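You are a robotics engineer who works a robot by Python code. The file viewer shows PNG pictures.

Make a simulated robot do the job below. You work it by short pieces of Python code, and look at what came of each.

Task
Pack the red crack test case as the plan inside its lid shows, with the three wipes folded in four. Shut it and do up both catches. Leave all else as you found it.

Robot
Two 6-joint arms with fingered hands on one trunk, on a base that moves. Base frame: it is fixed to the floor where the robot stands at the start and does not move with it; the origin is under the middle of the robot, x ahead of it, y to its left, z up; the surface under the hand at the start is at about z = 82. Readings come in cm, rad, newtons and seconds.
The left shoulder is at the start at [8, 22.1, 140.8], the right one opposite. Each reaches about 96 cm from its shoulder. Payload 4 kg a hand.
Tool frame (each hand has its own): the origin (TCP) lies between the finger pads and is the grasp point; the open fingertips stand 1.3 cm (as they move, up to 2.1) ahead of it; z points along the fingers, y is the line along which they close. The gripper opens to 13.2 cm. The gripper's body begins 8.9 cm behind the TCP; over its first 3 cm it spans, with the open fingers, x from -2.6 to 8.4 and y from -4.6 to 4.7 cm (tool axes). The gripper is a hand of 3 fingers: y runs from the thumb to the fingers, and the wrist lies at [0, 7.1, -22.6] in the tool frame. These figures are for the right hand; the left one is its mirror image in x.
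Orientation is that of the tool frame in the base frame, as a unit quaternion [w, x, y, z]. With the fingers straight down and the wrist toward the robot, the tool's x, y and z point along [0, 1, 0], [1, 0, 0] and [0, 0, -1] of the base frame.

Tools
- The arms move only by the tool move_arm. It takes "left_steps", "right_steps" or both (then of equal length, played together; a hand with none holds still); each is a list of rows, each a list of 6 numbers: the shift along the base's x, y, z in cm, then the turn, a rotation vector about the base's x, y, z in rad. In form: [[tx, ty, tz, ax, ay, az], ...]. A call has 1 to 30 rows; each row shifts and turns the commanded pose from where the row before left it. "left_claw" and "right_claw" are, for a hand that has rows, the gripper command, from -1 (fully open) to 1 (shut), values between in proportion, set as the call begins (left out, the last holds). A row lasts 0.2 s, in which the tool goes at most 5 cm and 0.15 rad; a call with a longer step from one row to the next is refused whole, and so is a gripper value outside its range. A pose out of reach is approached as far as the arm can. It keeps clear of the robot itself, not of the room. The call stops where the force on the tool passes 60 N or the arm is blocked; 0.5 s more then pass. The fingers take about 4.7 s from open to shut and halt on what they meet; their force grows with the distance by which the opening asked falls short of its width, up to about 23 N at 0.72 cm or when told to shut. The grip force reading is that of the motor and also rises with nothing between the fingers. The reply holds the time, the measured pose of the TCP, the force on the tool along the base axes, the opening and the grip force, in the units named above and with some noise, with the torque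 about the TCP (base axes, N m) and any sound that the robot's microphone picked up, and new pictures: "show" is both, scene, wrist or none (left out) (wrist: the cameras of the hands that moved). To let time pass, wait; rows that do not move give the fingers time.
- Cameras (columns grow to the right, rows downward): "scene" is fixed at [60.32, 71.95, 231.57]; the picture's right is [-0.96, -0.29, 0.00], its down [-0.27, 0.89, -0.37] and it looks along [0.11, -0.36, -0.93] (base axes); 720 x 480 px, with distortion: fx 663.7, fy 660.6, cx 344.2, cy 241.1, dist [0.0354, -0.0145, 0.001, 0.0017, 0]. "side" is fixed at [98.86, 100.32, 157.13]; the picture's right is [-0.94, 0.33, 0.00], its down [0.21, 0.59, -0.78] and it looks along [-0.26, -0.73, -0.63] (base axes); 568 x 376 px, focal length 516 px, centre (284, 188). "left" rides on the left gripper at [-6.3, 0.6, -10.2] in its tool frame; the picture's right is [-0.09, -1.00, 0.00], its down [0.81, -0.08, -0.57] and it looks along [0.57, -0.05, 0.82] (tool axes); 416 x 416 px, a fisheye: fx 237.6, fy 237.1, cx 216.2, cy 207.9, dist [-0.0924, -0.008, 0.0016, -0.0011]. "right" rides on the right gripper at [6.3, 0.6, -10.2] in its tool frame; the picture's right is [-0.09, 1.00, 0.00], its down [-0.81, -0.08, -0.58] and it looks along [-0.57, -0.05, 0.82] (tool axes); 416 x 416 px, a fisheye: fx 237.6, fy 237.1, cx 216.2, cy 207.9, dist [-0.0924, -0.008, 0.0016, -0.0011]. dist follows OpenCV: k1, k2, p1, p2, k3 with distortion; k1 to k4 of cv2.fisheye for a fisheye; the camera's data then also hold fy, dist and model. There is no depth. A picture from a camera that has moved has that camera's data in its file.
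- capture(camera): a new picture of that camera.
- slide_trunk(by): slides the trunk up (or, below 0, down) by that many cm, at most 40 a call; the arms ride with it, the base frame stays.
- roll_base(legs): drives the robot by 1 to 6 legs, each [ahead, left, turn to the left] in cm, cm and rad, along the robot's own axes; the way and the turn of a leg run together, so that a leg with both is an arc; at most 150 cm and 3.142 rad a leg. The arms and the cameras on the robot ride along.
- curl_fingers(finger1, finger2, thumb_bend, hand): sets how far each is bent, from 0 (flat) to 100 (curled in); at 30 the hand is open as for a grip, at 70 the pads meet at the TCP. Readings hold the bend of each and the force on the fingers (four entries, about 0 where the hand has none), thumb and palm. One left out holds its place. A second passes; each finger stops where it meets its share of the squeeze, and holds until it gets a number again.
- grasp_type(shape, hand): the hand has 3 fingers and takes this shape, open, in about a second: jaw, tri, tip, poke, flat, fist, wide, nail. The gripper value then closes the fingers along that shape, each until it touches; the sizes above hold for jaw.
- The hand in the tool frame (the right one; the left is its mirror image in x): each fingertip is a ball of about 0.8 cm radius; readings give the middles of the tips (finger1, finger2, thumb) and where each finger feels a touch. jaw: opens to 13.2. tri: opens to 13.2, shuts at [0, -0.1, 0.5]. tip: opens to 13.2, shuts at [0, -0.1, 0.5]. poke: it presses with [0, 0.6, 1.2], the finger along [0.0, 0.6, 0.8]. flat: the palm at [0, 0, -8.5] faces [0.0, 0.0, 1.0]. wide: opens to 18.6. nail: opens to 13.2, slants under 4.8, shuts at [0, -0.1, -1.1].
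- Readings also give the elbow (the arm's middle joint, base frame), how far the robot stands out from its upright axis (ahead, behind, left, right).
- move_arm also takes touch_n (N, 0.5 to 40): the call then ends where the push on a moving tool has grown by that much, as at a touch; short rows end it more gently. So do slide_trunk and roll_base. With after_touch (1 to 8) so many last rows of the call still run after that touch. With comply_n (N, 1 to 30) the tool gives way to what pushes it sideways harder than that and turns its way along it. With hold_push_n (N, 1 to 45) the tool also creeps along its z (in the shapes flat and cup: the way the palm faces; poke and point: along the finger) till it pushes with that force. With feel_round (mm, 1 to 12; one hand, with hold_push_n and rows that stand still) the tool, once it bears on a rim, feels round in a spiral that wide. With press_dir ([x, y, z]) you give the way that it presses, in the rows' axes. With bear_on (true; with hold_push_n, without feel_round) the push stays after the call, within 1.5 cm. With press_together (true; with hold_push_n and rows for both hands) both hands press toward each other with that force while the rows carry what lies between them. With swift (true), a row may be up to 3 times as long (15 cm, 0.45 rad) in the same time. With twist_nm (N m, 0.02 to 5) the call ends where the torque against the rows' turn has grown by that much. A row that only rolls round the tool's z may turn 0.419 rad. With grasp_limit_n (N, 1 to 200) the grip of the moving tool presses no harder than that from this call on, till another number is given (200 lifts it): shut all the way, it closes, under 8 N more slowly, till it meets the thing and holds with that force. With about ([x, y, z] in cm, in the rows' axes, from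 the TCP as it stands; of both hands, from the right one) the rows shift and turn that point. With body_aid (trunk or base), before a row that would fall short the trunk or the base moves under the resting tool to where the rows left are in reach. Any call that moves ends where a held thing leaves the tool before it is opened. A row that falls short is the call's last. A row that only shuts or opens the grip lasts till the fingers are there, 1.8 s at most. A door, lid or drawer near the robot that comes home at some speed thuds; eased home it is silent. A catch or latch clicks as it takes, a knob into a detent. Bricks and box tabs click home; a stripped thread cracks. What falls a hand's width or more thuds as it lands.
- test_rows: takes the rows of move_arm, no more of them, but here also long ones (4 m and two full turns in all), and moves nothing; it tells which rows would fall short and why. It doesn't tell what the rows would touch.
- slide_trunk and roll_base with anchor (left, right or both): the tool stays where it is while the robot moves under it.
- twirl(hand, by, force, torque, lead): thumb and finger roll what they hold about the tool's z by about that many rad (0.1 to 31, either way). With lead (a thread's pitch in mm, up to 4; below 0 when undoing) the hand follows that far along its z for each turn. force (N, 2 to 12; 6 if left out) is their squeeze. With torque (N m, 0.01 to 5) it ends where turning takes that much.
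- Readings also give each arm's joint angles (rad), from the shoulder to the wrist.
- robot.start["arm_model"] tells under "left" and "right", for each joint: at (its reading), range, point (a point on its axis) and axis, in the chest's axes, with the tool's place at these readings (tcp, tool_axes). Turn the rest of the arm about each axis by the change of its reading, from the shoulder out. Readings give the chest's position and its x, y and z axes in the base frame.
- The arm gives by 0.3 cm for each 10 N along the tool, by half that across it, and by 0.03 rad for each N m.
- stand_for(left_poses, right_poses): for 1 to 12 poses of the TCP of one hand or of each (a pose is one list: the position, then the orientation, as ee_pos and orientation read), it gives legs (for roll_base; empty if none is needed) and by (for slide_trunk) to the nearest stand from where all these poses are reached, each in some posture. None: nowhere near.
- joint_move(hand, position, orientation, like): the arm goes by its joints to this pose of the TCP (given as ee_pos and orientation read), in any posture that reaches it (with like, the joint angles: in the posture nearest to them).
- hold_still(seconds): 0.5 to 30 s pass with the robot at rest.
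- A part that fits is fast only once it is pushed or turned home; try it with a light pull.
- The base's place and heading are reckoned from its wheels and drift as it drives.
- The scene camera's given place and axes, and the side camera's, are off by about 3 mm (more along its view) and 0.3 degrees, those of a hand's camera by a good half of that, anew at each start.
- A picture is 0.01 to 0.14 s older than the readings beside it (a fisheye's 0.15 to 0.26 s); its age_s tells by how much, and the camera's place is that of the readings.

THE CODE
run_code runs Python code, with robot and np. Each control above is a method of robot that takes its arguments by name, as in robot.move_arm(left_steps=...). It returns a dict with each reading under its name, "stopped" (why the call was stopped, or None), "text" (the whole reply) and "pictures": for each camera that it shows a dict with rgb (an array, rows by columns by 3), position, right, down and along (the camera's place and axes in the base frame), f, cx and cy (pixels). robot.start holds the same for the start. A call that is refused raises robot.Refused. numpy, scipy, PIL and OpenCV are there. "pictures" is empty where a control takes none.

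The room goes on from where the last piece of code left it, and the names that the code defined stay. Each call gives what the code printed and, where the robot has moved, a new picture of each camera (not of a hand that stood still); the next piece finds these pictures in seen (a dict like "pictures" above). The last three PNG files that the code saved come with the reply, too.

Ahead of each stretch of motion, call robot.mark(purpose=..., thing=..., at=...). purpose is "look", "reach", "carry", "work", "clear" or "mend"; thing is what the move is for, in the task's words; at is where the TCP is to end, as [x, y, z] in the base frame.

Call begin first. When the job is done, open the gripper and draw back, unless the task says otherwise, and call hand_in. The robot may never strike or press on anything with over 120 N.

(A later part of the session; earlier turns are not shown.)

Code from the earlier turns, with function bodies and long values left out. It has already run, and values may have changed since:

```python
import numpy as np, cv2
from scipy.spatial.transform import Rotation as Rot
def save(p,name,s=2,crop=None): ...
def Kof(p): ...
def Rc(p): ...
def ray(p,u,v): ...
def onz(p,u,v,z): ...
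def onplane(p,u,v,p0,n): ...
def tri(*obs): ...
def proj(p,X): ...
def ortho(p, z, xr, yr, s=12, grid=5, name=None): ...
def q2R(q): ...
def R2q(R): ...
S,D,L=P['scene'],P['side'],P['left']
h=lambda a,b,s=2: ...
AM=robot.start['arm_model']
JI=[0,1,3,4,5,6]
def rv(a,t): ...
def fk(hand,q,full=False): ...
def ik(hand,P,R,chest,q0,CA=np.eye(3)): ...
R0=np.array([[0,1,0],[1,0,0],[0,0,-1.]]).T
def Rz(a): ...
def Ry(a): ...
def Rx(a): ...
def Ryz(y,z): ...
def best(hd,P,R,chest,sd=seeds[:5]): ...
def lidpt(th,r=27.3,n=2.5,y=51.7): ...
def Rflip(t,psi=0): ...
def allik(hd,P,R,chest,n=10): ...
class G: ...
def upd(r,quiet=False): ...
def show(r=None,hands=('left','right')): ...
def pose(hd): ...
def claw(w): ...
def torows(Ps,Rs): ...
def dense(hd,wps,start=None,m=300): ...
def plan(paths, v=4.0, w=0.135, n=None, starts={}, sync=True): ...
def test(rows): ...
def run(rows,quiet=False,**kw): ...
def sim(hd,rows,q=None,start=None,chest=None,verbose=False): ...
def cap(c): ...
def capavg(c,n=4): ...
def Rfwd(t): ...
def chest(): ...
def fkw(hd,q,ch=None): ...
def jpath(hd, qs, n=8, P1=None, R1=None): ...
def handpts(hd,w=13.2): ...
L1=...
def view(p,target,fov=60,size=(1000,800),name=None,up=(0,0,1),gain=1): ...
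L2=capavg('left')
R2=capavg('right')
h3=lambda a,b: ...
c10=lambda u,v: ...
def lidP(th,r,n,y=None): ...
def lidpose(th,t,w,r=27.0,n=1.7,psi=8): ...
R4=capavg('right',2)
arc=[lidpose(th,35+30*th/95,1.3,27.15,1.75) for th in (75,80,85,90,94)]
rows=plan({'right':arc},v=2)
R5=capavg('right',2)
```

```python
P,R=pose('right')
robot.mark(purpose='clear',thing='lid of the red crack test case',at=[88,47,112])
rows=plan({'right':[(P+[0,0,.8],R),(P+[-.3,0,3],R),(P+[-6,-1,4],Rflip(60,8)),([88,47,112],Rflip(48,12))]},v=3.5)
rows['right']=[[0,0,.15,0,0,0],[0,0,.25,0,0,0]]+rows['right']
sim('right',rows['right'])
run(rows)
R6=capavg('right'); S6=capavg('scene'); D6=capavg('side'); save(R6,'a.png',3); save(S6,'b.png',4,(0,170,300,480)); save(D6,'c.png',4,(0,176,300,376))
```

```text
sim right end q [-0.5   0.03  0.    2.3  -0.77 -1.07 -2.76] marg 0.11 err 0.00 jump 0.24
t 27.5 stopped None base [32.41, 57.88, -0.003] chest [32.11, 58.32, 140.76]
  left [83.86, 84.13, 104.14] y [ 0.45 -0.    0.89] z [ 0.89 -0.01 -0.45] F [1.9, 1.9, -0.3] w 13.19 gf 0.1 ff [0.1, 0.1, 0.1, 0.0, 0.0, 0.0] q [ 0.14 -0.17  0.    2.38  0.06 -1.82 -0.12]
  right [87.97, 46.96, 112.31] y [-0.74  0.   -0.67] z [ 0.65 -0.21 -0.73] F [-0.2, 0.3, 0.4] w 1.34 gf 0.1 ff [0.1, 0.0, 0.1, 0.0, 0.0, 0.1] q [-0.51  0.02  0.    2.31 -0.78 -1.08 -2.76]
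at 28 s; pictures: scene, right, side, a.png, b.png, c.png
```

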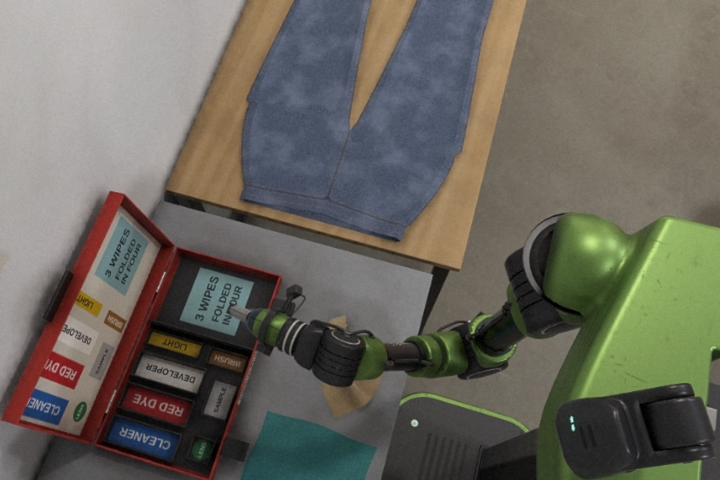

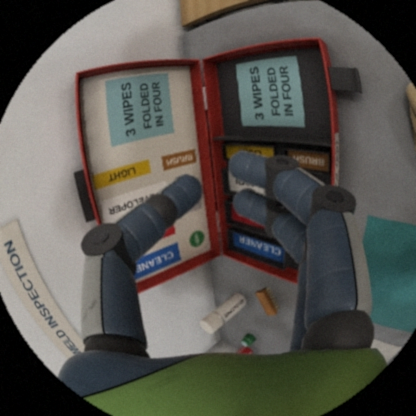

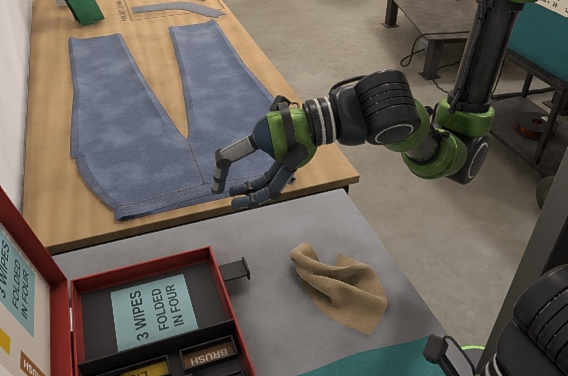

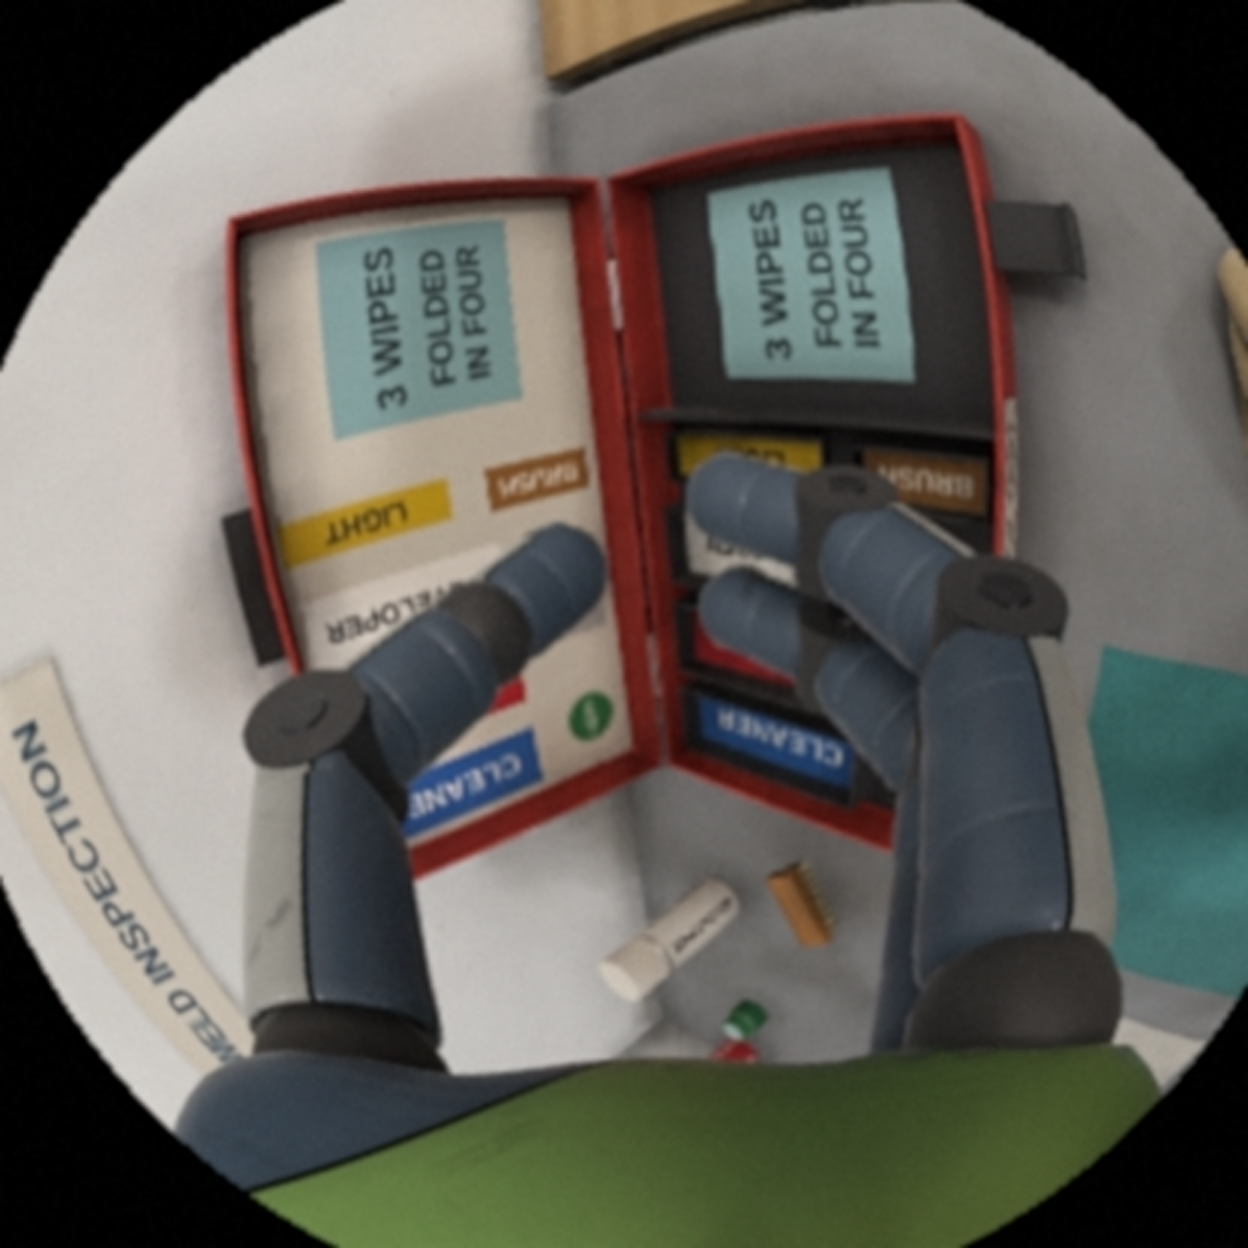

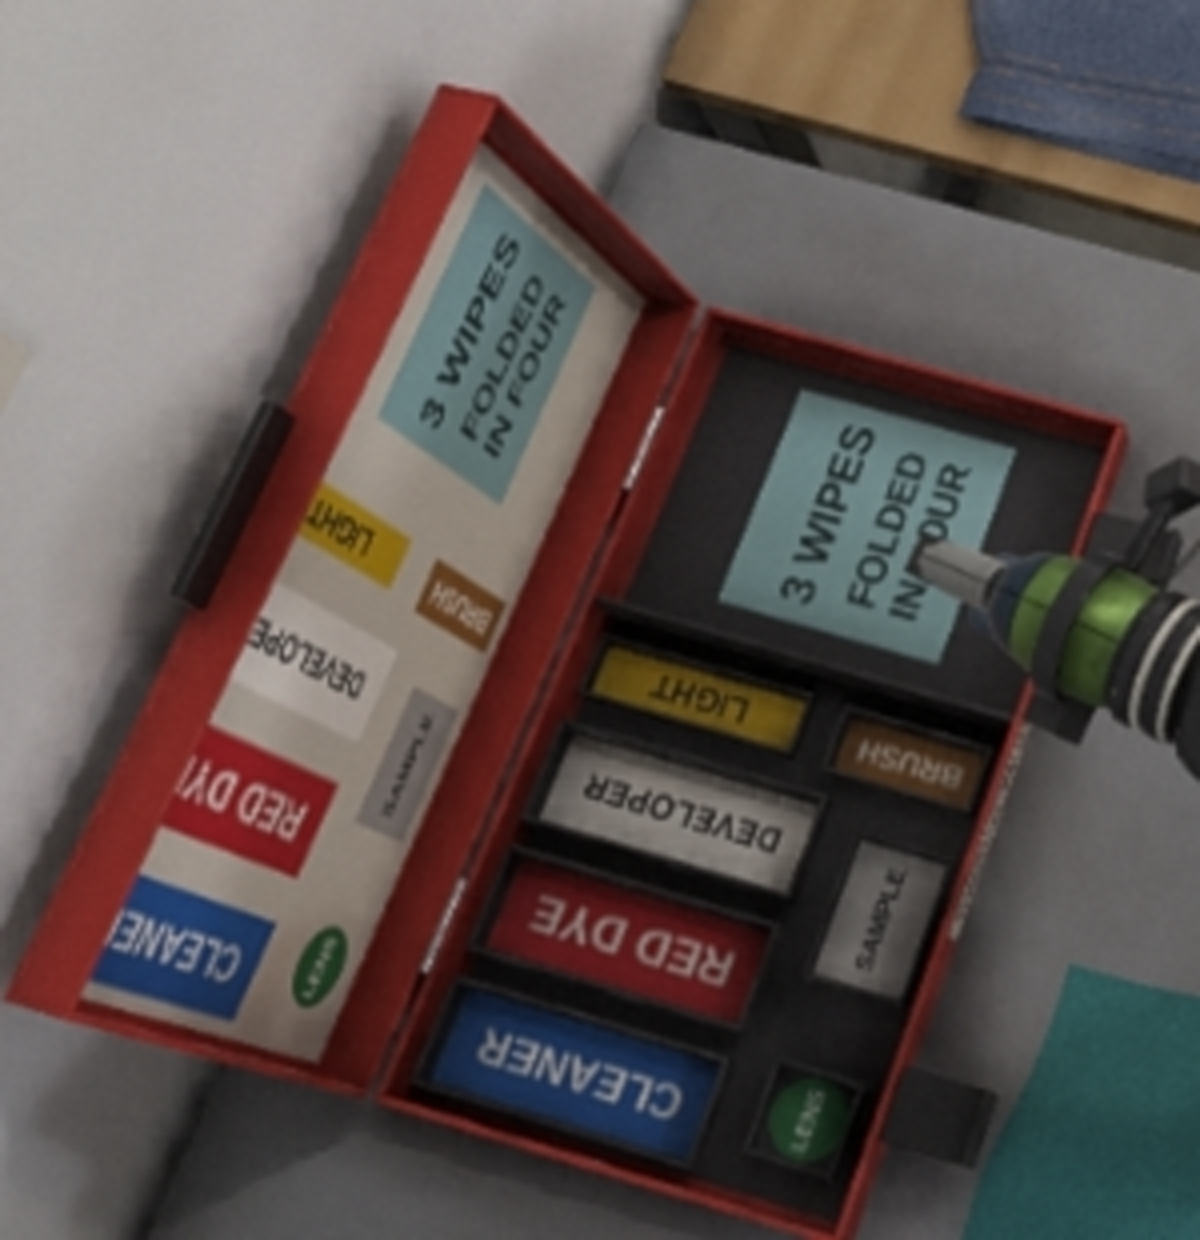

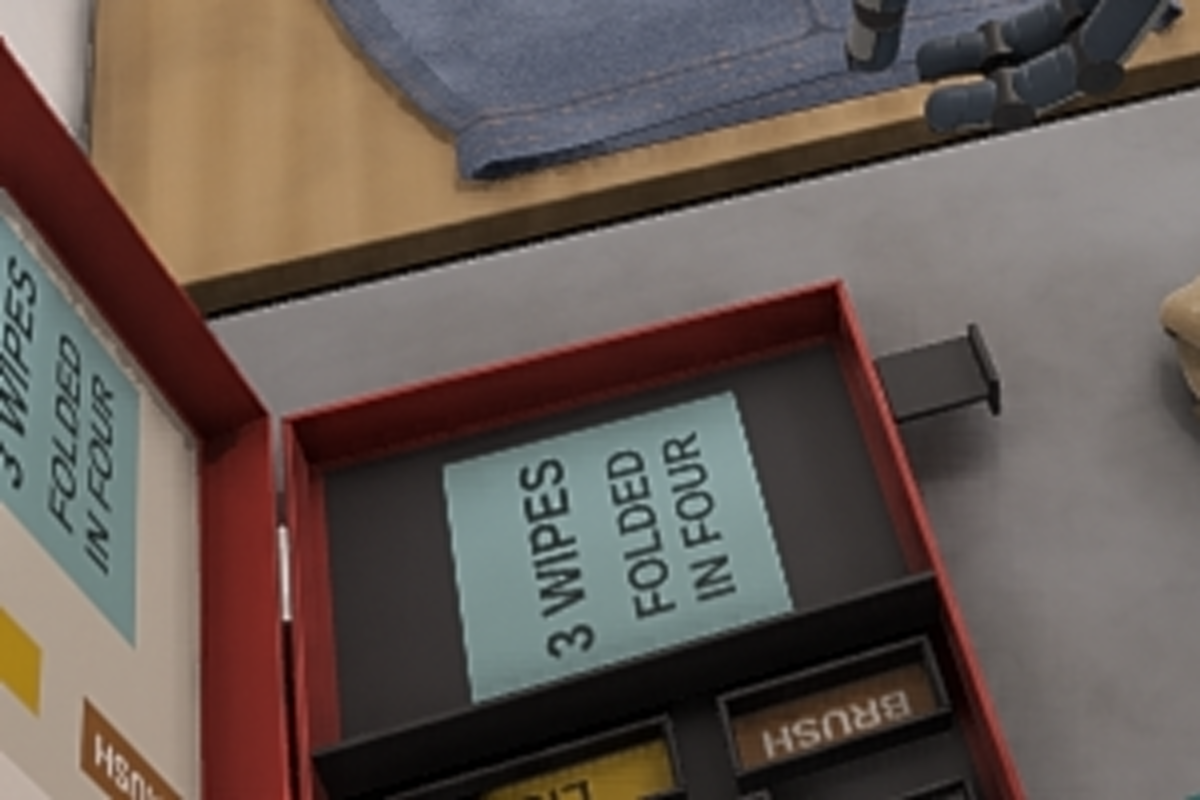

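```python
s4=lambda u,v:(0+(u+.5)/4-.5,170+(v+.5)/4-.5)
d4=lambda u,v:(0+(u+.5)/4-.5,176+(v+.5)/4-.5)
print('wipe label corners',tri((S6,*s4(800,390)),(D6,*d4(443,465))),tri((S6,*s4(1017,450)),(D6,*d4(735,391))))
print('base rim FR',tri((S6,*s4(1128,425)),(D6,*d4(843,279))),'BR',tri((S6,*s4(708,308)),(D6,*d4(283,417))))
print('divider top',tri((S6,*s4(598,600)),(D6,*d4(313,754))),tri((S6,*s4(1010,718)),(D6,*d4(934,574))))
print('brush rim',tri((S6,*s4(845,708)),(D6,*d4(718,697))),tri((S6,*s4(990,748)),(D6,*d4(927,637))))
print('light rim',tri((S6,*s4(812,692)),(D6,*d4(668,715))))
print('lid corner',onplane(S6,*s4(497,96),[0,28.3,0],[0,1,0]),onplane(S6,*s4(440,86),[0,28.3,0],[0,1,0]),onplane(S6,*s4(698,300),[0,28.3,0],[0,1,0]))
ortho(S6,82.5,(84,118),(25,78),s=26,grid=2,name='a.png')
ortho(S6,83.8,(84,118),(25,78),s=26,grid=2,name='b.png')
save(R5,'c.png',10,(350,290,416,375))
```

```text
wipe label corners (array([108.35,  31.04,  82.69]), [0.19, 0.19]) (array([94.8 , 30.85, 82.47]), [0.18, 0.18])
base rim FR (array([88.55, 28.34, 85.5 ]), [0.07, 0.07]) BR (array([114.51,  28.58,  85.67]), [0.13, 0.13])
divider top (array([113.88,  46.82,  85.49]), [0.03, 0.03]) (array([89.1 , 46.69, 85.69]), [0.23, 0.23])
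brush rim (array([98.63, 48.43, 83.98]), [0.1, 0.1]) (array([89.96, 48.3 , 83.84]), [0.24, 0.24])
light rim (array([100.8 ,  48.05,  83.32]), [0.22, 0.22])
lid corner [119.84  28.3  110.71] [123.25  28.3  109.85] [115.32  28.3   85.91]
at 28 s; pictures: a.png, b.png, c.png
```

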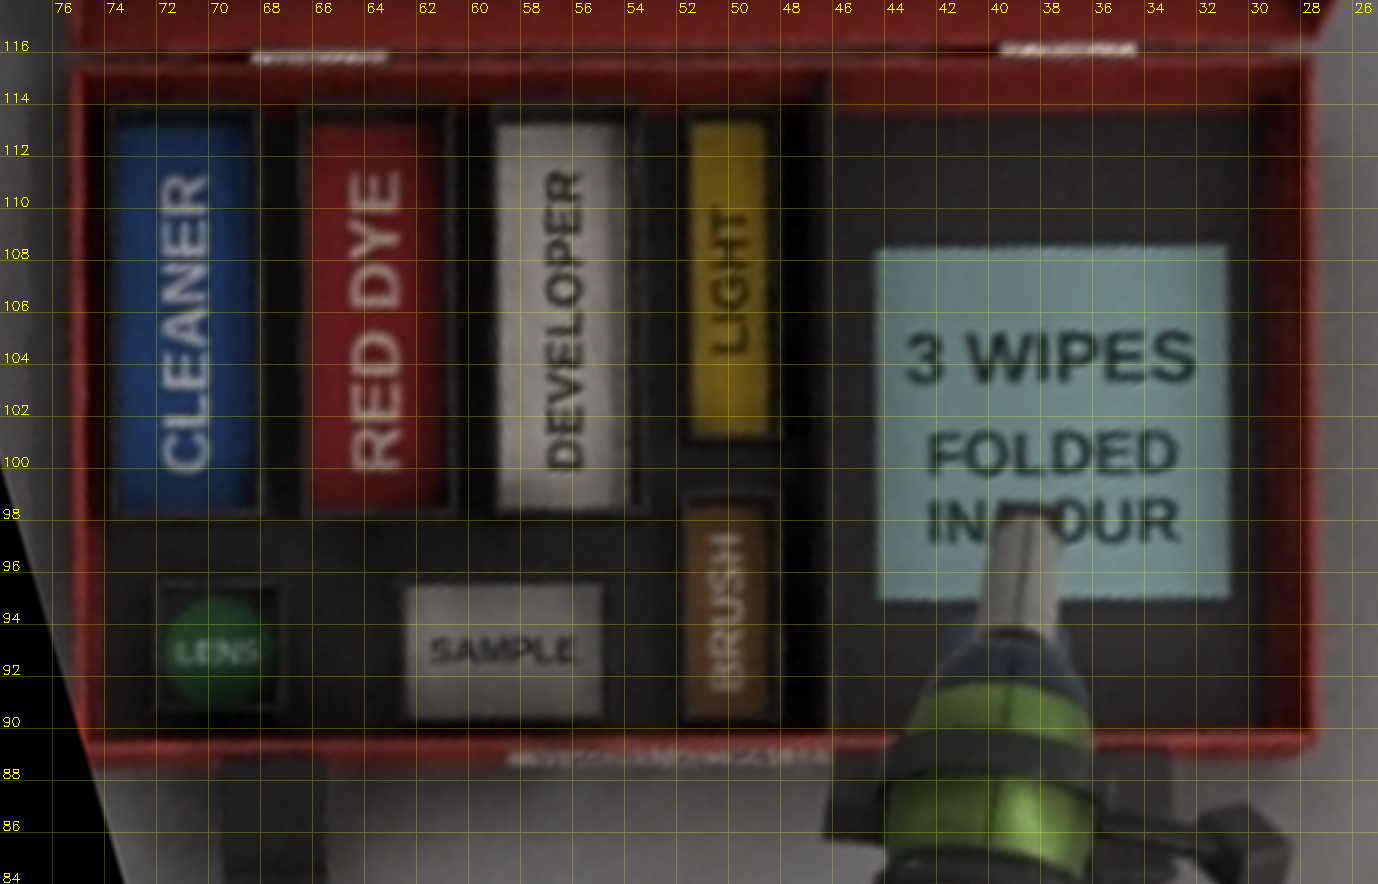

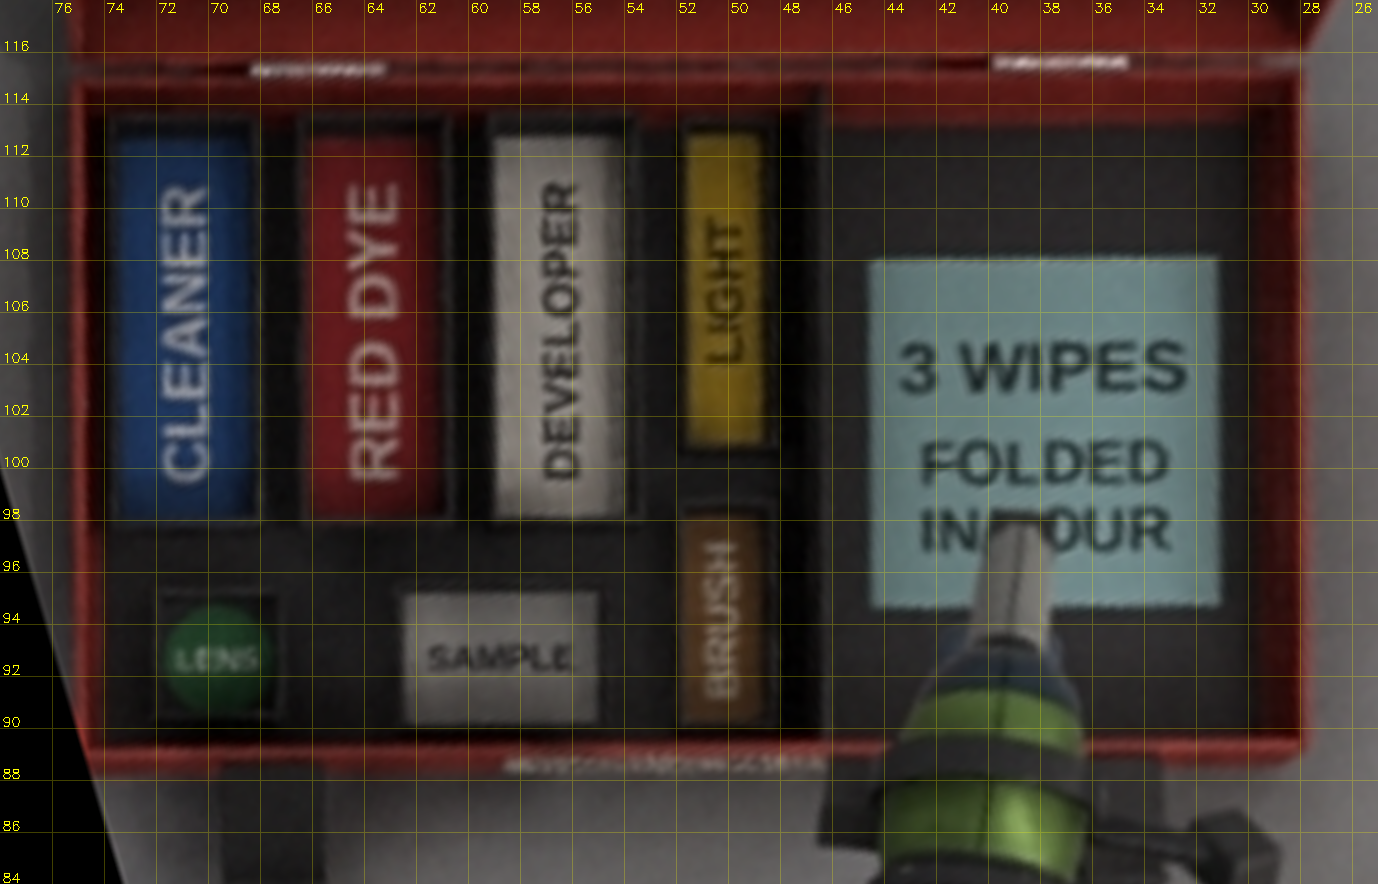

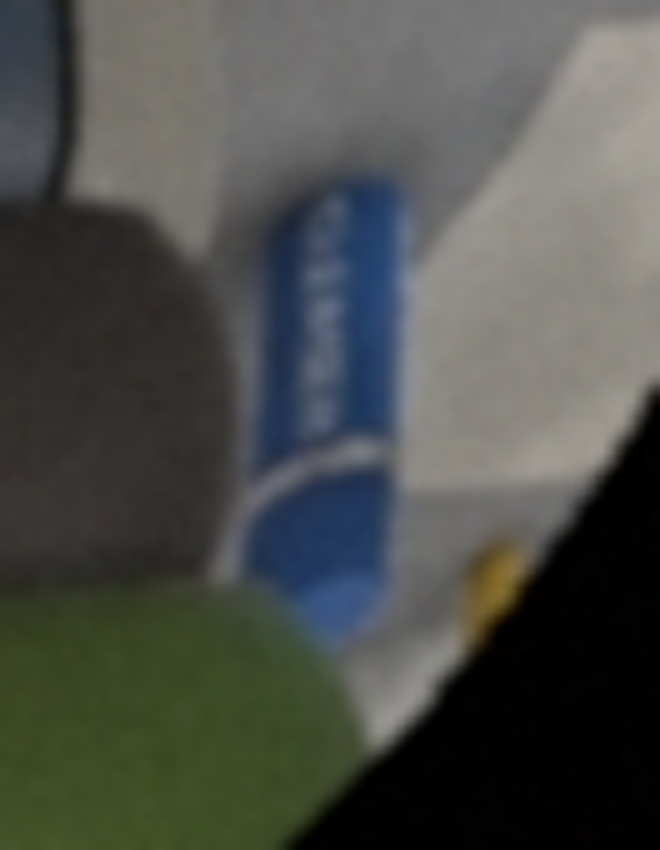

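```python
save(D6,'a.png',9,(280,230,400,345))
ortho(S,82.3,(56,80),(28,60),s=34,grid=2,name='b.png')
v=view(L1,[68,44,83],50,name='c.png')
```

```text
at 28 s; pictures: a.png, b.png, c.png
```

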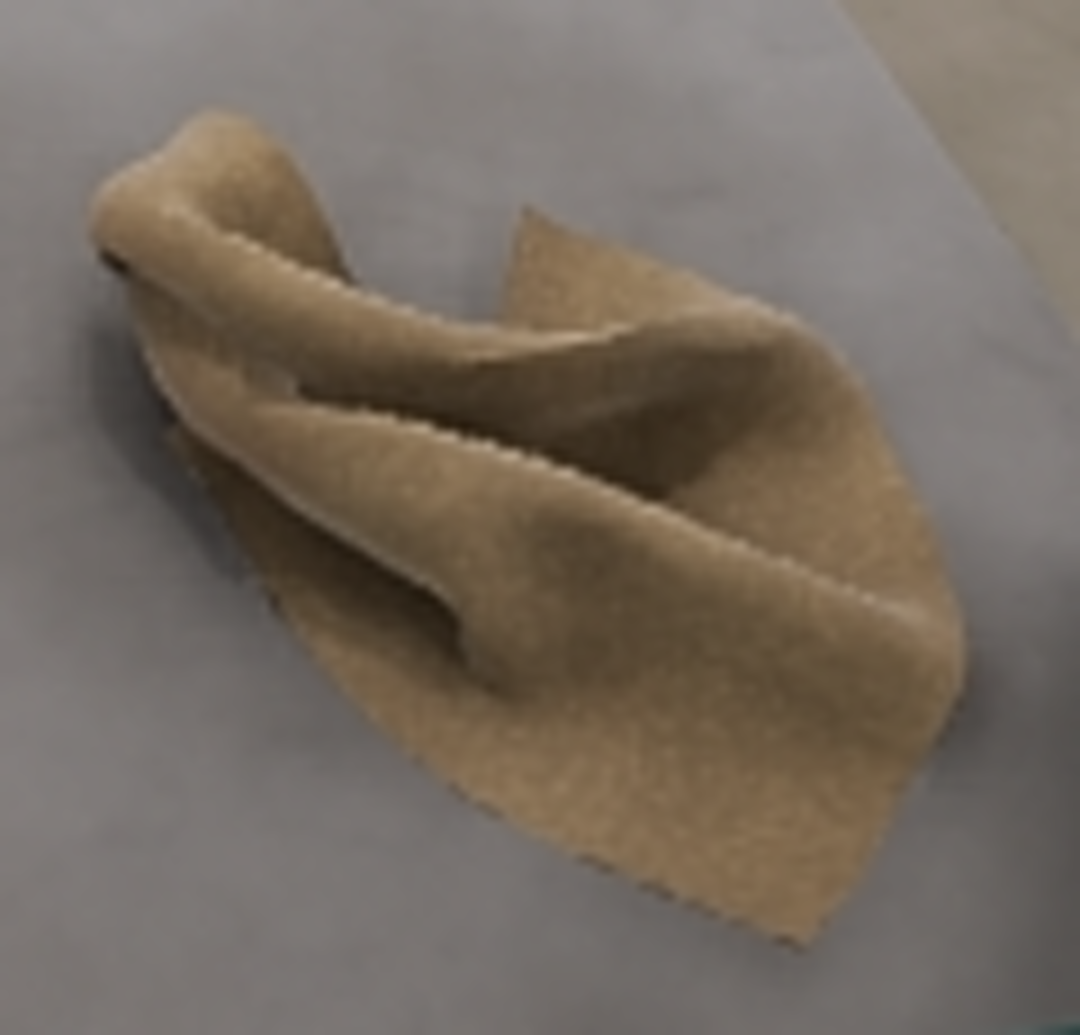

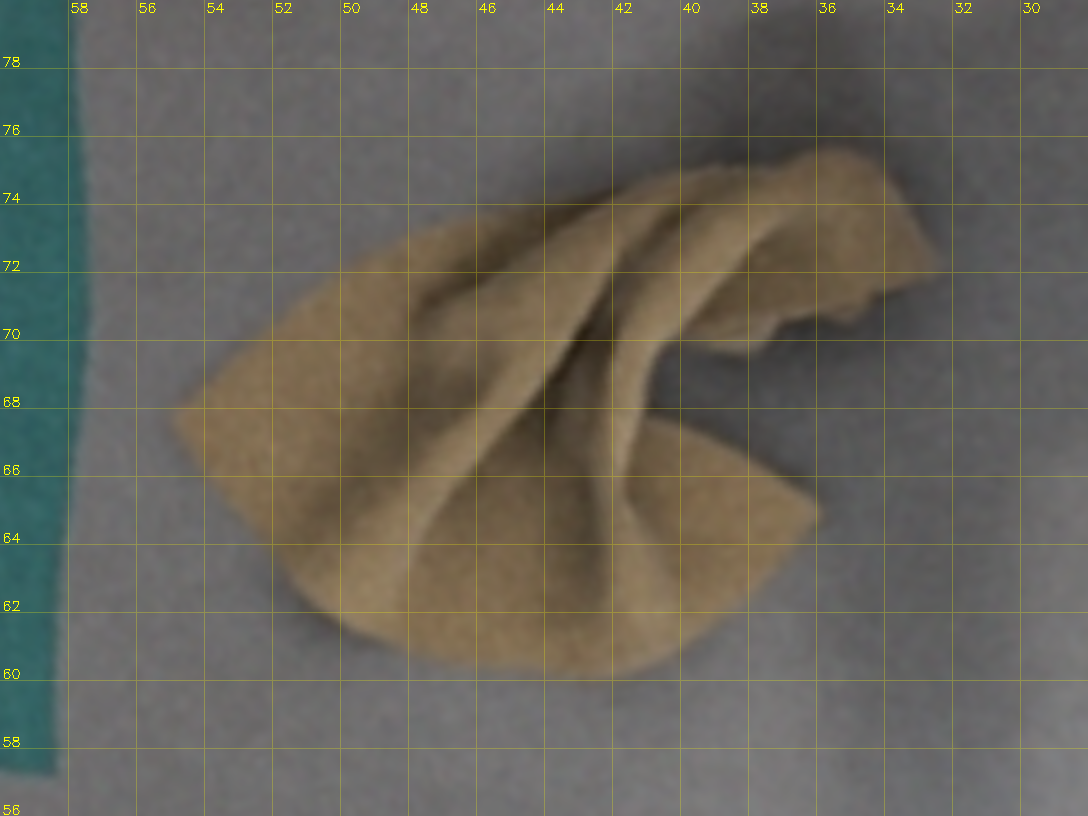

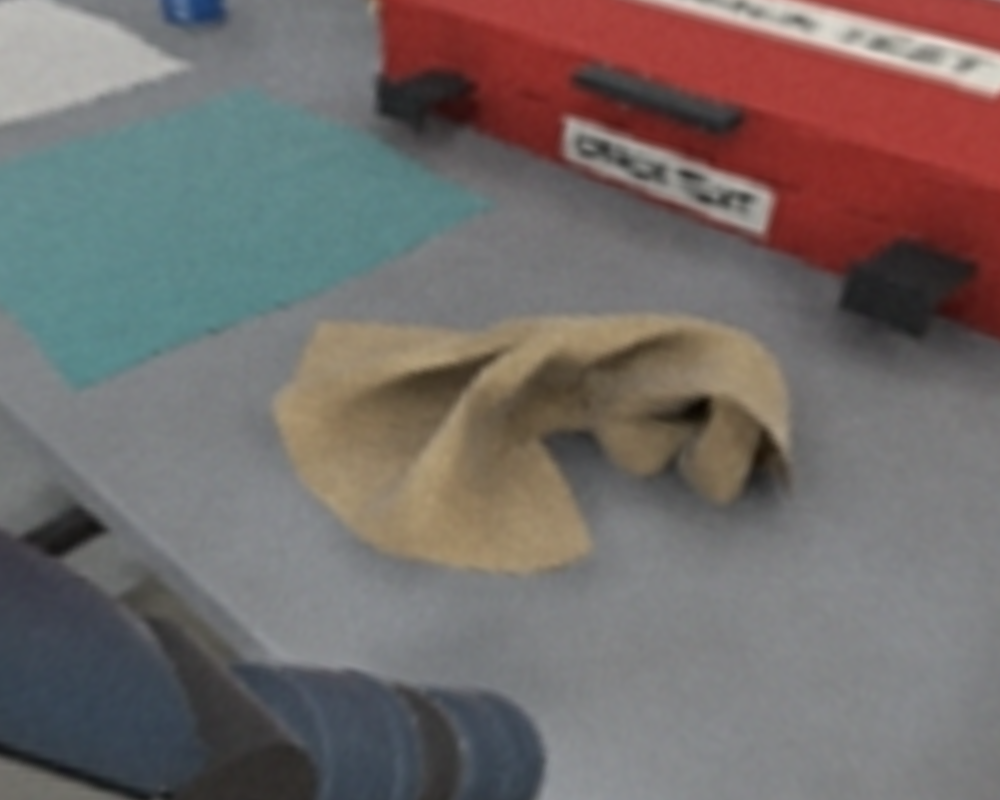

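```python
robot.mark(purpose='reach',thing='tan wipe',at=[65.2,40.5,83])
r=upd(robot.grasp_type(shape='tip',hand='right'),True); print(r['right_fingertips'],r['right_bend'],r['right_gripper_width'])
r=upd(robot.grasp_type(shape='tip',hand='left'),True); print(r['text'])
```

```text
[[1.22, 6.79, 0.68], [-1.18, 6.88, 0.64], [-0.04, -7.09, 0.47]] [33.0, 33.0, 31.0] 12.92
clock: 29.3
left_ee_pos: [83.83, 84.13, 104.16]
left_orientation: [0.37, 0.604, 0.601, 0.369]
left_contact_force: [1.7, 2.1, -0.4]
left_moment: [-0.2, 0.08, -0.2]
left_gripper_width: 13.19
left_gripper_force: 0.1
left_shape: tip
left_bend: [30.0, 30.0, 30.0]
left_finger forces: [0.0, 0.0, 0.1, 0.0, 0.1, 0.0]
left_fingertips: [[-1.23, 7.38, 0.49], [1.09, 7.35, 0.5], [-0.01, -7.52, 0.37]]
left_joint angles: [0.145, -0.166, 0.0, 2.384, 0.061, -1.819, -0.122]
left_elbow: [37.5, 80.0, 103.2]
right_ee_pos: [87.96, 46.96, 112.32]
right_orientation: [0.18, -0.629, 0.684, -0.322]
right_contact_force: [0.2, 0.1, 0.4]
right_moment: [0.02, 0.05, 0.0]
right_gripper_width: 13.16
right_gripper_force: 0.0
right_shape: tip
right_bend: [30.0, 30.0, 26.0]
right_finger forces: [0.0, 0.1, 0.1, 0.0, 0.0, 0.0]
right_fingertips: [[1.21, 7.21, 0.59], [-1.2, 7.44, 0.46], [-0.01, -7.49, 0.37]]
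right_joint angles: [-0.51, 0.021, 0.0, 2.309, -0.78, -1.077, -2.761]
right_elbow: [43.8, 38.4, 103.4]
trunk travel left (down, up): [-66.0, 18.0]
robot x, y, heading: [32.41, 57.88, -0.003]
stands out: [63.0, 29.0, 30.0, 32.0]
chest position: [32.1, 58.32, 140.76]
chest axes: [[1.0, -0.0019, -0.0015], [0.0019, 1.0, -0.0004], [0.0015, 0.0004, 1.0]]
at 29 s; pictures: scene, right, side
```

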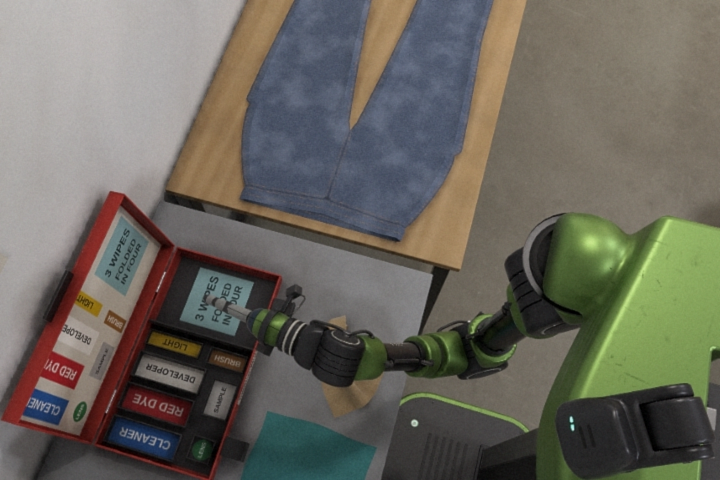

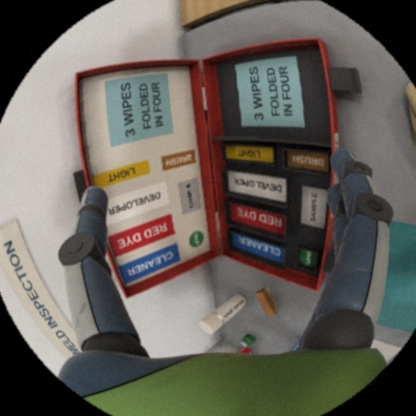

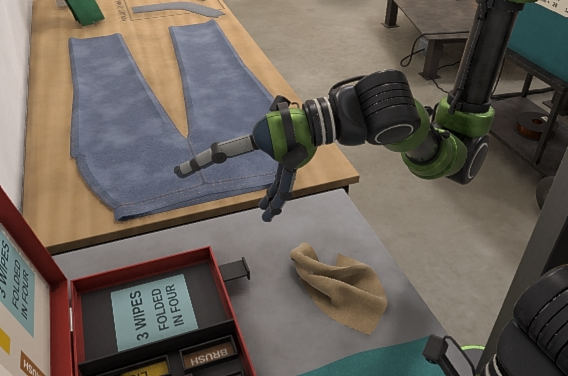

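```python
def Rd(yaw,pitch=0,roll=0): return Rx(roll)@Ry(pitch)@Rz(yaw)@R0
posesR=[([65.1,40.3,83.3],Rd(-90)),([63,32,86],Rd(-110)),([80,30,106],Rd(-135)),([60,30,84],Rd(-135)),([80,30,84],Rd(-135)),([76,30,83],Rd(-90)),([76,50,84],Rd(-90)),([102,39,86],Rd(-135,-15))]
posesL=[([67.7,53.1,83.3],Rd(90)),([66,50,86],Rd(110)),([80,50,106],Rd(135)),([60,50,84],Rd(135)),([80,50,84],Rd(135))]
for bx in (32,24):
 for cz in (140.7,146,152,158):
  ch=np.array([bx,58.3,cz])
  for hd,ps,sd in (('right',posesR,[-.2,0,0,1.7,-.7,-1.4,-1.6]),('left',posesL,[-.5,0,0,1.7,-.7,-1.4,-1.6])):
    o=[]
    for P,R in ps:
        q,e,m=ik(hd,P,R,ch,np.array(sd)); o.append('%5.2f'%m if e<.1 else ' -%3.0f'%e)
    print(bx,cz,hd,' '.join(o))
print(ik('left',*posesL[0],np.array([32,58.3,150]),np.array([-.5,0,0,1.7,-.7,-1.4,-1.6])),ik('right',*posesR[0],np.array([32,58.3,150]),np.array([-.2,0,0,1.7,-.7,-1.4,-1.6])))
```

```text
32 140.7 right  - 17  - 15  - 17  - 12  - 17  0.08  0.39  - 13
32 140.7 left  - 14  -  8  -  5  0.12  -  4
32 146 right  0.35  - 15  - 19  - 12  0.35  0.20  0.41  0.42
32 146 left  - 13  -  8  -  5  0.16  -  4
32 152 right  0.41  0.41  - 18  - 11  0.39  0.34  0.42  0.59
32 152 left  0.36  -  7  -  5  0.20  -  4
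32 158 right  0.43  0.42  - 17  - 11  0.45  0.37  0.46  -  1
32 158 left  0.44  -  6  -  5  0.27  -  3
24 140.7 right  0.23  - 19  - 18  - 14  - 17  0.15  0.40  -  2
24 140.7 left  - 17  - 11  -  7  -  1  -  6
24 146 right  0.35  0.34  - 19  - 14  0.34  0.28  0.41  0.36
24 146 left  0.35  - 10  -  7  -  1  -  5
24 152 right  0.42  0.42  - 19  0.41  0.39  0.38  0.43  -  3
24 152 left  0.40  -  9  -  7  -  1  -  5
24 158 right  0.43  0.43  - 18  0.46  0.48  0.40  0.48  -  6
24 158 left  0.48  -  8  -  6  -  0  -  3
(array([-1.09, -0.26,  0.  ,  1.59, -0.5 , -0.49, -3.  ]), 12.820830430977473, 4.440892098500626e-16) (array([ 0.11, -0.31,  0.  ,  1.78, -2.45,  1.57, -1.72]), 2.0320856905511567e-11, 0.41229241473484146)
at 29 s; pictures: none, as the robot has not moved
```

```python
src6=r'''
def axes_at(hand,q):
    m=AM[hand]; R=np.eye(3); ax=[]
    for j in JI:
        ax.append(R@np.array(m['axis'][j])); R=R@rv(m['axis'][j],q[j]-m['at'][j])
    return ax
Z={}
for hd in ('left','right'):
    p,r,pts=fk(hd,np.zeros(7),True); ax=axes_at(hd,np.zeros(7))
    Z[hd]=dict(R=r,pts=pts,ax=ax,wt=r.T@(pts[4]-p))
def aik(hd,P,R,ch,CA=np.eye(3),refine=False):
    z=Z[hd]; m=AM[hd]; Pc=CA.T@(np.array(P,float)-ch); Rt=CA.T@R
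    W=Pc+Rt@z['wt']; S0,E0,W0=z['pts'][1],z['pts'][2],z['pts'][4]
    d=W-S0; az=np.arctan2(d[1],d[0]); j0=az*np.sign(z['ax'][0][2])
    u=E0-S0; f=W0-E0; l1=np.hypot(u[0],u[2]); l2=np.hypot(f[0],f[2]); a1=np.arctan2(u[2],u[0]); a2=np.arctan2(f[2],f[0])
    r=np.hypot(d[0],d[1]); D=np.hypot(r,d[2]); reach=l1+l2-D
    if reach<0: return []
    el=np.arctan2(d[2],r); b1=np.arccos(np.clip((l1*l1+D*D-l2*l2)/(2*l1*D),-1,1)); b2=np.arccos(np.clip((l2*l2+D*D-l1*l1)/(2*l2*D),-1,1))
    j1=el-b1-a1; j3=el+b2-a2-j1
    Ra=rv(z['ax'][0],j0)@rv(z['ax'][1],j1)@rv(z['ax'][2],j3)
    Rw=Ra.T@Rt@z['R'].T; a=z['ax'][3]/np.linalg.norm(z['ax'][3]); b=z['ax'][4]-a*(a@z['ax'][4]); b/=np.linalg.norm(b); s6=np.sign(a@z['ax'][5])
    B=np.array([np.cross(b,a),b,a]).T; e=Rot.from_matrix(B.T@Rw@B).as_euler('ZYZ')
    wrap=lambda x:(x+np.pi)%(2*np.pi)-np.pi
    out=[]
    lo=np.array([m['range'][j][0] for j in JI]); hi=np.array([m['range'][j][1] for j in JI])
    for t in ((wrap(e[0]+np.pi),-e[1],wrap(e[2]+np.pi)),tuple(e)):
        q=np.array([j0,j1,0,j3,t[0],t[1],s6*t[2]]); x=q[JI]; mg=np.minimum(x-lo,hi-x); mg[2]=min(hi[2]-x[2],x[2]-0.25)
        out.append((q,float(mg.min()),int(mg.argmin())))
    return out
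def qtrack(hd,poses,ch=None,branch=0,verbose=True):
    c,CA=chest(); c=c if ch is None else np.array(ch,float); qs=[]
    for P,R in poses:
        s=aik(hd,P,R,c,CA)
        if not s: qs.append(None); verbose and print('   ',np.round(P,1),'OUT OF REACH'); continue
        q,mg,j=s[branch]; qs.append(q)
        if verbose: print('   ',np.round(P,1),q,'marg %.2f (j%d)'%(mg,JI[j]))
    return qs
def Rd(yaw,pitch=0,roll=0): return Rx(roll)@Ry(pitch)@Rz(yaw)@R0
'''
open('k.py','a').write(src6); exec(src6)
for hd in ('left','right'): print(Z[hd]['wt'],Z[hd]['ax'][3]@Z[hd]['ax'][5]); qtrack(hd,[pose(hd)]); print(G.last[hd+'_joint angles'])
for bx,cz in ((32,140.7),(32,152),(24,146)):
  print('base x',bx,'chest z',cz)
  for hd,ps in (('right',posesR),('left',posesL)): print(hd); qtrack(hd,ps,[bx,58.3,cz])
```

```text
[  0.     7.07 -22.56] 1.0000647857298164
    [ 83.8  84.1 104.2] [ 0.14 -0.16  0.    2.37  0.06 -1.82 -0.12] marg 0.19 (j5)
[0.145, -0.166, 0.0, 2.384, 0.061, -1.819, -0.122]
[  0.01   7.07 -22.56] 0.9999827249458292
    [ 88.   47.  112.3] [-0.5   0.03  0.    2.29 -0.78 -1.07 -2.76] marg 0.24 (j6)
[-0.51, 0.021, 0.0, 2.309, -0.78, -1.077, -2.761]
base x 32 chest z 140.7
right
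    [65.1 40.3 83.3] [ 0.11 -0.33  0.    2.06  0.71 -1.77  1.59] marg 0.24 (j5)
    [63 32 86] [ 0.47 -0.38  0.    2.18  0.72 -1.82  1.63] marg 0.19 (j5)
    [ 80  30 106] [ 0.3   0.23  0.    2.21  0.66 -1.97  2.47] marg 0.04 (j5)
    [60 30 84] [ 0.62 -0.52  0.    2.21  0.68 -1.55  1.78] marg 0.36 (j3)
    [80 30 84] [ 0.3  -0.02  0.    1.8   0.61 -1.44  2.08] marg 0.57 (j5)
    [76 30 83] [ 0.34  0.02  0.    1.73  0.7  -1.93  1.42] marg 0.08 (j5)
    [76 50 84] [-0.19 -0.02  0.    1.8   0.69 -1.61  1.85] marg 0.39 (j5)
    [102  39  86] [ 0.04  0.38  0.    1.27  0.62 -0.97  2.07] marg 0.93 (j6)
left
    [67.7 53.1 83.3] [-0.62 -0.09  0.    1.85  0.57 -1.35  2.18] marg 0.66 (j5)
    [66 50 86] [-0.77 -0.11  0.    1.95  0.3  -1.21  2.68] marg 0.32 (j6)
    [ 80  50 106] [-0.62  0.36  0.    2.    0.11 -1.67  3.02] marg -0.02 (j6)
    [60 50 84] [-1.02 -0.23  0.    2.   -0.17 -1.09 -2.88] marg 0.12 (j6)
    [80 50 84] [-0.62  0.14  0.    1.6   0.12 -1.06  2.95] marg 0.05 (j6)
base x 32 chest z 152
right
    [65.1 40.3 83.3] [ 0.11 -0.3   0.    1.71  0.69 -1.52  1.38] marg 0.49 (j5)
    [63 32 86] [ 0.47 -0.37  0.    1.84  0.69 -1.57  1.42] marg 0.44 (j5)
    [ 80  30 106] [ 0.3   0.05  0.    2.04  0.61 -1.69  2.26] marg 0.31 (j5)
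    [60 30 84] [ 0.61 -0.47  0.    1.85  0.71 -1.31  1.57] marg 0.68 (j1)
    [80 30 84] [ 0.3  -0.    0.    1.45  0.67 -1.17  1.87] marg 0.84 (j5)
    [76 30 83] [ 0.34  0.05  0.    1.36  0.65 -1.66  1.2 ] marg 0.34 (j5)
    [76 50 84] [-0.19 -0.    0.    1.45  0.7  -1.36  1.63] marg 0.65 (j5)
    [102  39  86] [ 0.04  0.47  0.    0.79  0.87 -0.68  1.71] marg 0.54 (j3)
left
    [67.7 53.1 83.3] [-0.62 -0.07  0.    1.5   0.64 -1.08  1.98] marg 0.93 (j5)
    [66 50 86] [-0.77 -0.11  0.    1.62  0.37 -0.9   2.56] marg 0.45 (j6)
    [ 80  50 106] [-0.62  0.21  0.    1.84  0.11 -1.36  2.99] marg 0.01 (j6)
    [60 50 84] [-1.02 -0.21  0.    1.65 -0.21 -0.77 -2.81] marg 0.19 (j6)
    [80 50 84] [-0.62  0.18  0.    1.23  0.17 -0.72  2.89] marg 0.11 (j6)
base x 24 chest z 146
right
    [65.1 40.3 83.3] [ 0.08 -0.12  0.    1.72  0.7  -1.65  1.53] marg 0.35 (j5)
    [63 32 86] [ 0.35 -0.19  0.    1.87  0.7  -1.66  1.64] marg 0.35 (j5)
    [ 80  30 106] [ 0.25  0.31  0.    1.89  0.6  -1.76  2.36] marg 0.25 (j5)
    [60 30 84] [ 0.44 -0.32  0.    1.92  0.66 -1.38  1.86] marg 0.63 (j5)
    [80 30 84] [ 0.25  0.19  0.    1.4   0.62 -1.25  2.01] marg 0.76 (j5)
    [76 30 83] [ 0.28  0.23  0.    1.3   0.67 -1.73  1.33] marg 0.28 (j5)
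    [76 50 84] [-0.15  0.19  0.    1.39  0.69 -1.48  1.7 ] marg 0.52 (j5)
    [102  39  86] [ 0.03  0.8   0.    0.39  0.94 -0.63  1.62] marg 0.14 (j3)
left
    [67.7 53.1 83.3] [-0.5   0.09  0.    1.5   0.63 -1.27  1.98] marg 0.74 (j5)
    [66 50 86] [-0.63  0.04  0.    1.63  0.41 -1.1   2.47] marg 0.53 (j6)
    [ 80  50 106] [-0.52  0.43  0.    1.69  0.17 -1.45  2.92] marg 0.08 (j6)
    [60 50 84] [-0.82 -0.1   0.    1.73 -0.03 -0.93 -3.1 ] marg -0.10 (j6)
    [80 50 84] [-0.52  0.35  0.    1.17  0.22 -0.85  2.79] marg 0.21 (j6)
at 29 s; pictures: none, as the robot has not moved
```

```python
robot.mark(purpose='reach',thing='tan wipe',at=[65.1,40.3,89])
upd(robot.slide_trunk(by=8))
c,CA=chest()
PB=np.array([65.1,40.3,89.]); PA=np.array([69,63,93.])
qR=aik('right',PB,Rd(-95),c,CA)[1][0]; qL=aik('left',PA,Rd(90),c,CA)[0][0]; print(qR,qL)
wR=jpath('right',[qR],10,PB,Rd(-95)); wL=jpath('left',[qL],10,PA,Rd(90))
for (P,R),(P2,R2_) in zip(wR,wL): print(P,R[:,2],'low %.1f'%(P+handpts('right')@R.T)[:,2].min(),'|',P2,R2_[:,2])
rows=plan({'right':wR,'left':wL}); r=test(rows)
```

```text
t 30.8 stopped None base [32.41, 57.88, -0.003] chest [32.05, 58.31, 148.78]
  left [83.78, 84.14, 112.08] y [ 0.45 -0.    0.89] z [ 0.89 -0.   -0.45] F [1.8, 2.2, -0.7] w 13.19 gf 0.1 ff [0.1, 0.0, 0.0, 0.1, 0.1, 0.0] q [ 0.15 -0.17  0.    2.38  0.06 -1.82 -0.12]
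  right [87.92, 46.98, 120.21] y [-0.74  0.   -0.67] z [ 0.65 -0.21 -0.73] F [0.1, 0.3, 0.0] w 13.16 gf 0.0 ff [0.0, 0.1, 0.0, 0.0, 0.1, 0.0] q [-0.51  0.02  0.    2.31 -0.78 -1.07 -2.76]
[ 0.11 -0.35  0.    2.01 -2.44  1.66 -1.53] [-0.33 -0.18  0.    1.99  0.65 -1.55  1.98]
[ 90.82  44.32 123.61] [ 0.8  -0.26 -0.54] low 117.0 | [ 84.28  82.61 110.63] [ 0.88  0.03 -0.47]
[ 92.4   43.2  126.58] [ 0.9  -0.26 -0.34] low 119.4 | [ 84.39  80.99 108.89] [ 0.86  0.07 -0.51]
[ 93.04  43.78 128.11] [ 0.96 -0.2  -0.19] low 120.8 | [ 84.08  79.24 106.9 ] [ 0.82  0.1  -0.56]
[ 93.    45.65 127.33] [ 0.99 -0.08 -0.11] low 120.3 | [ 83.31  77.35 104.71] [ 0.76  0.13 -0.63]
[ 92.29  47.94 123.8 ] [ 0.99  0.06 -0.15] low 117.3 | [ 82.06  75.3  102.41] [ 0.69  0.14 -0.72]
[ 90.57  49.61 117.65] [ 0.94  0.18 -0.29] low 111.9 | [ 80.33  73.07 100.1 ] [ 0.59  0.13 -0.8 ]
[ 87.31  49.8  109.68] [ 0.83  0.24 -0.5 ] low 104.9 | [78.12 70.7  97.9 ] [ 0.47  0.12 -0.88]
[ 82.01  48.1  101.21] [ 0.64  0.22 -0.74] low 97.6 | [75.45 68.2  95.91] [ 0.33  0.09 -0.94]
[74.48 44.71 93.82] [ 0.35  0.13 -0.93] low 91.7 | [72.39 65.62 94.25] [ 0.17  0.05 -0.98]
[65.1 40.3 89. ] [ 0.  0. -1.] low 88.5 | [69. 63. 93.] [ 0.  0. -1.]
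TEST 23 rows: right hand would fall short: row 8 (row 8: joint 6 at its end (1 is at the shoulder); short by 0.5 cm and 0.052 rad; another posture of the arm reaches the last pose; with body_aid the robot looks for a place from which the rows are in reach)
left fingertips at the last pose, as now bent (base frame): [[70.3, 70.3, 92.6], [67.9, 70.3, 92.5], [69.1, 55.4, 92.6]]
right fingertips at the last pose, as now bent (base frame): [[65.7, 32.9, 88.6], [63.3, 33.0, 88.6], [65.8, 47.8, 88.8]]
at 31 s; pictures: scene, right, left, side
```

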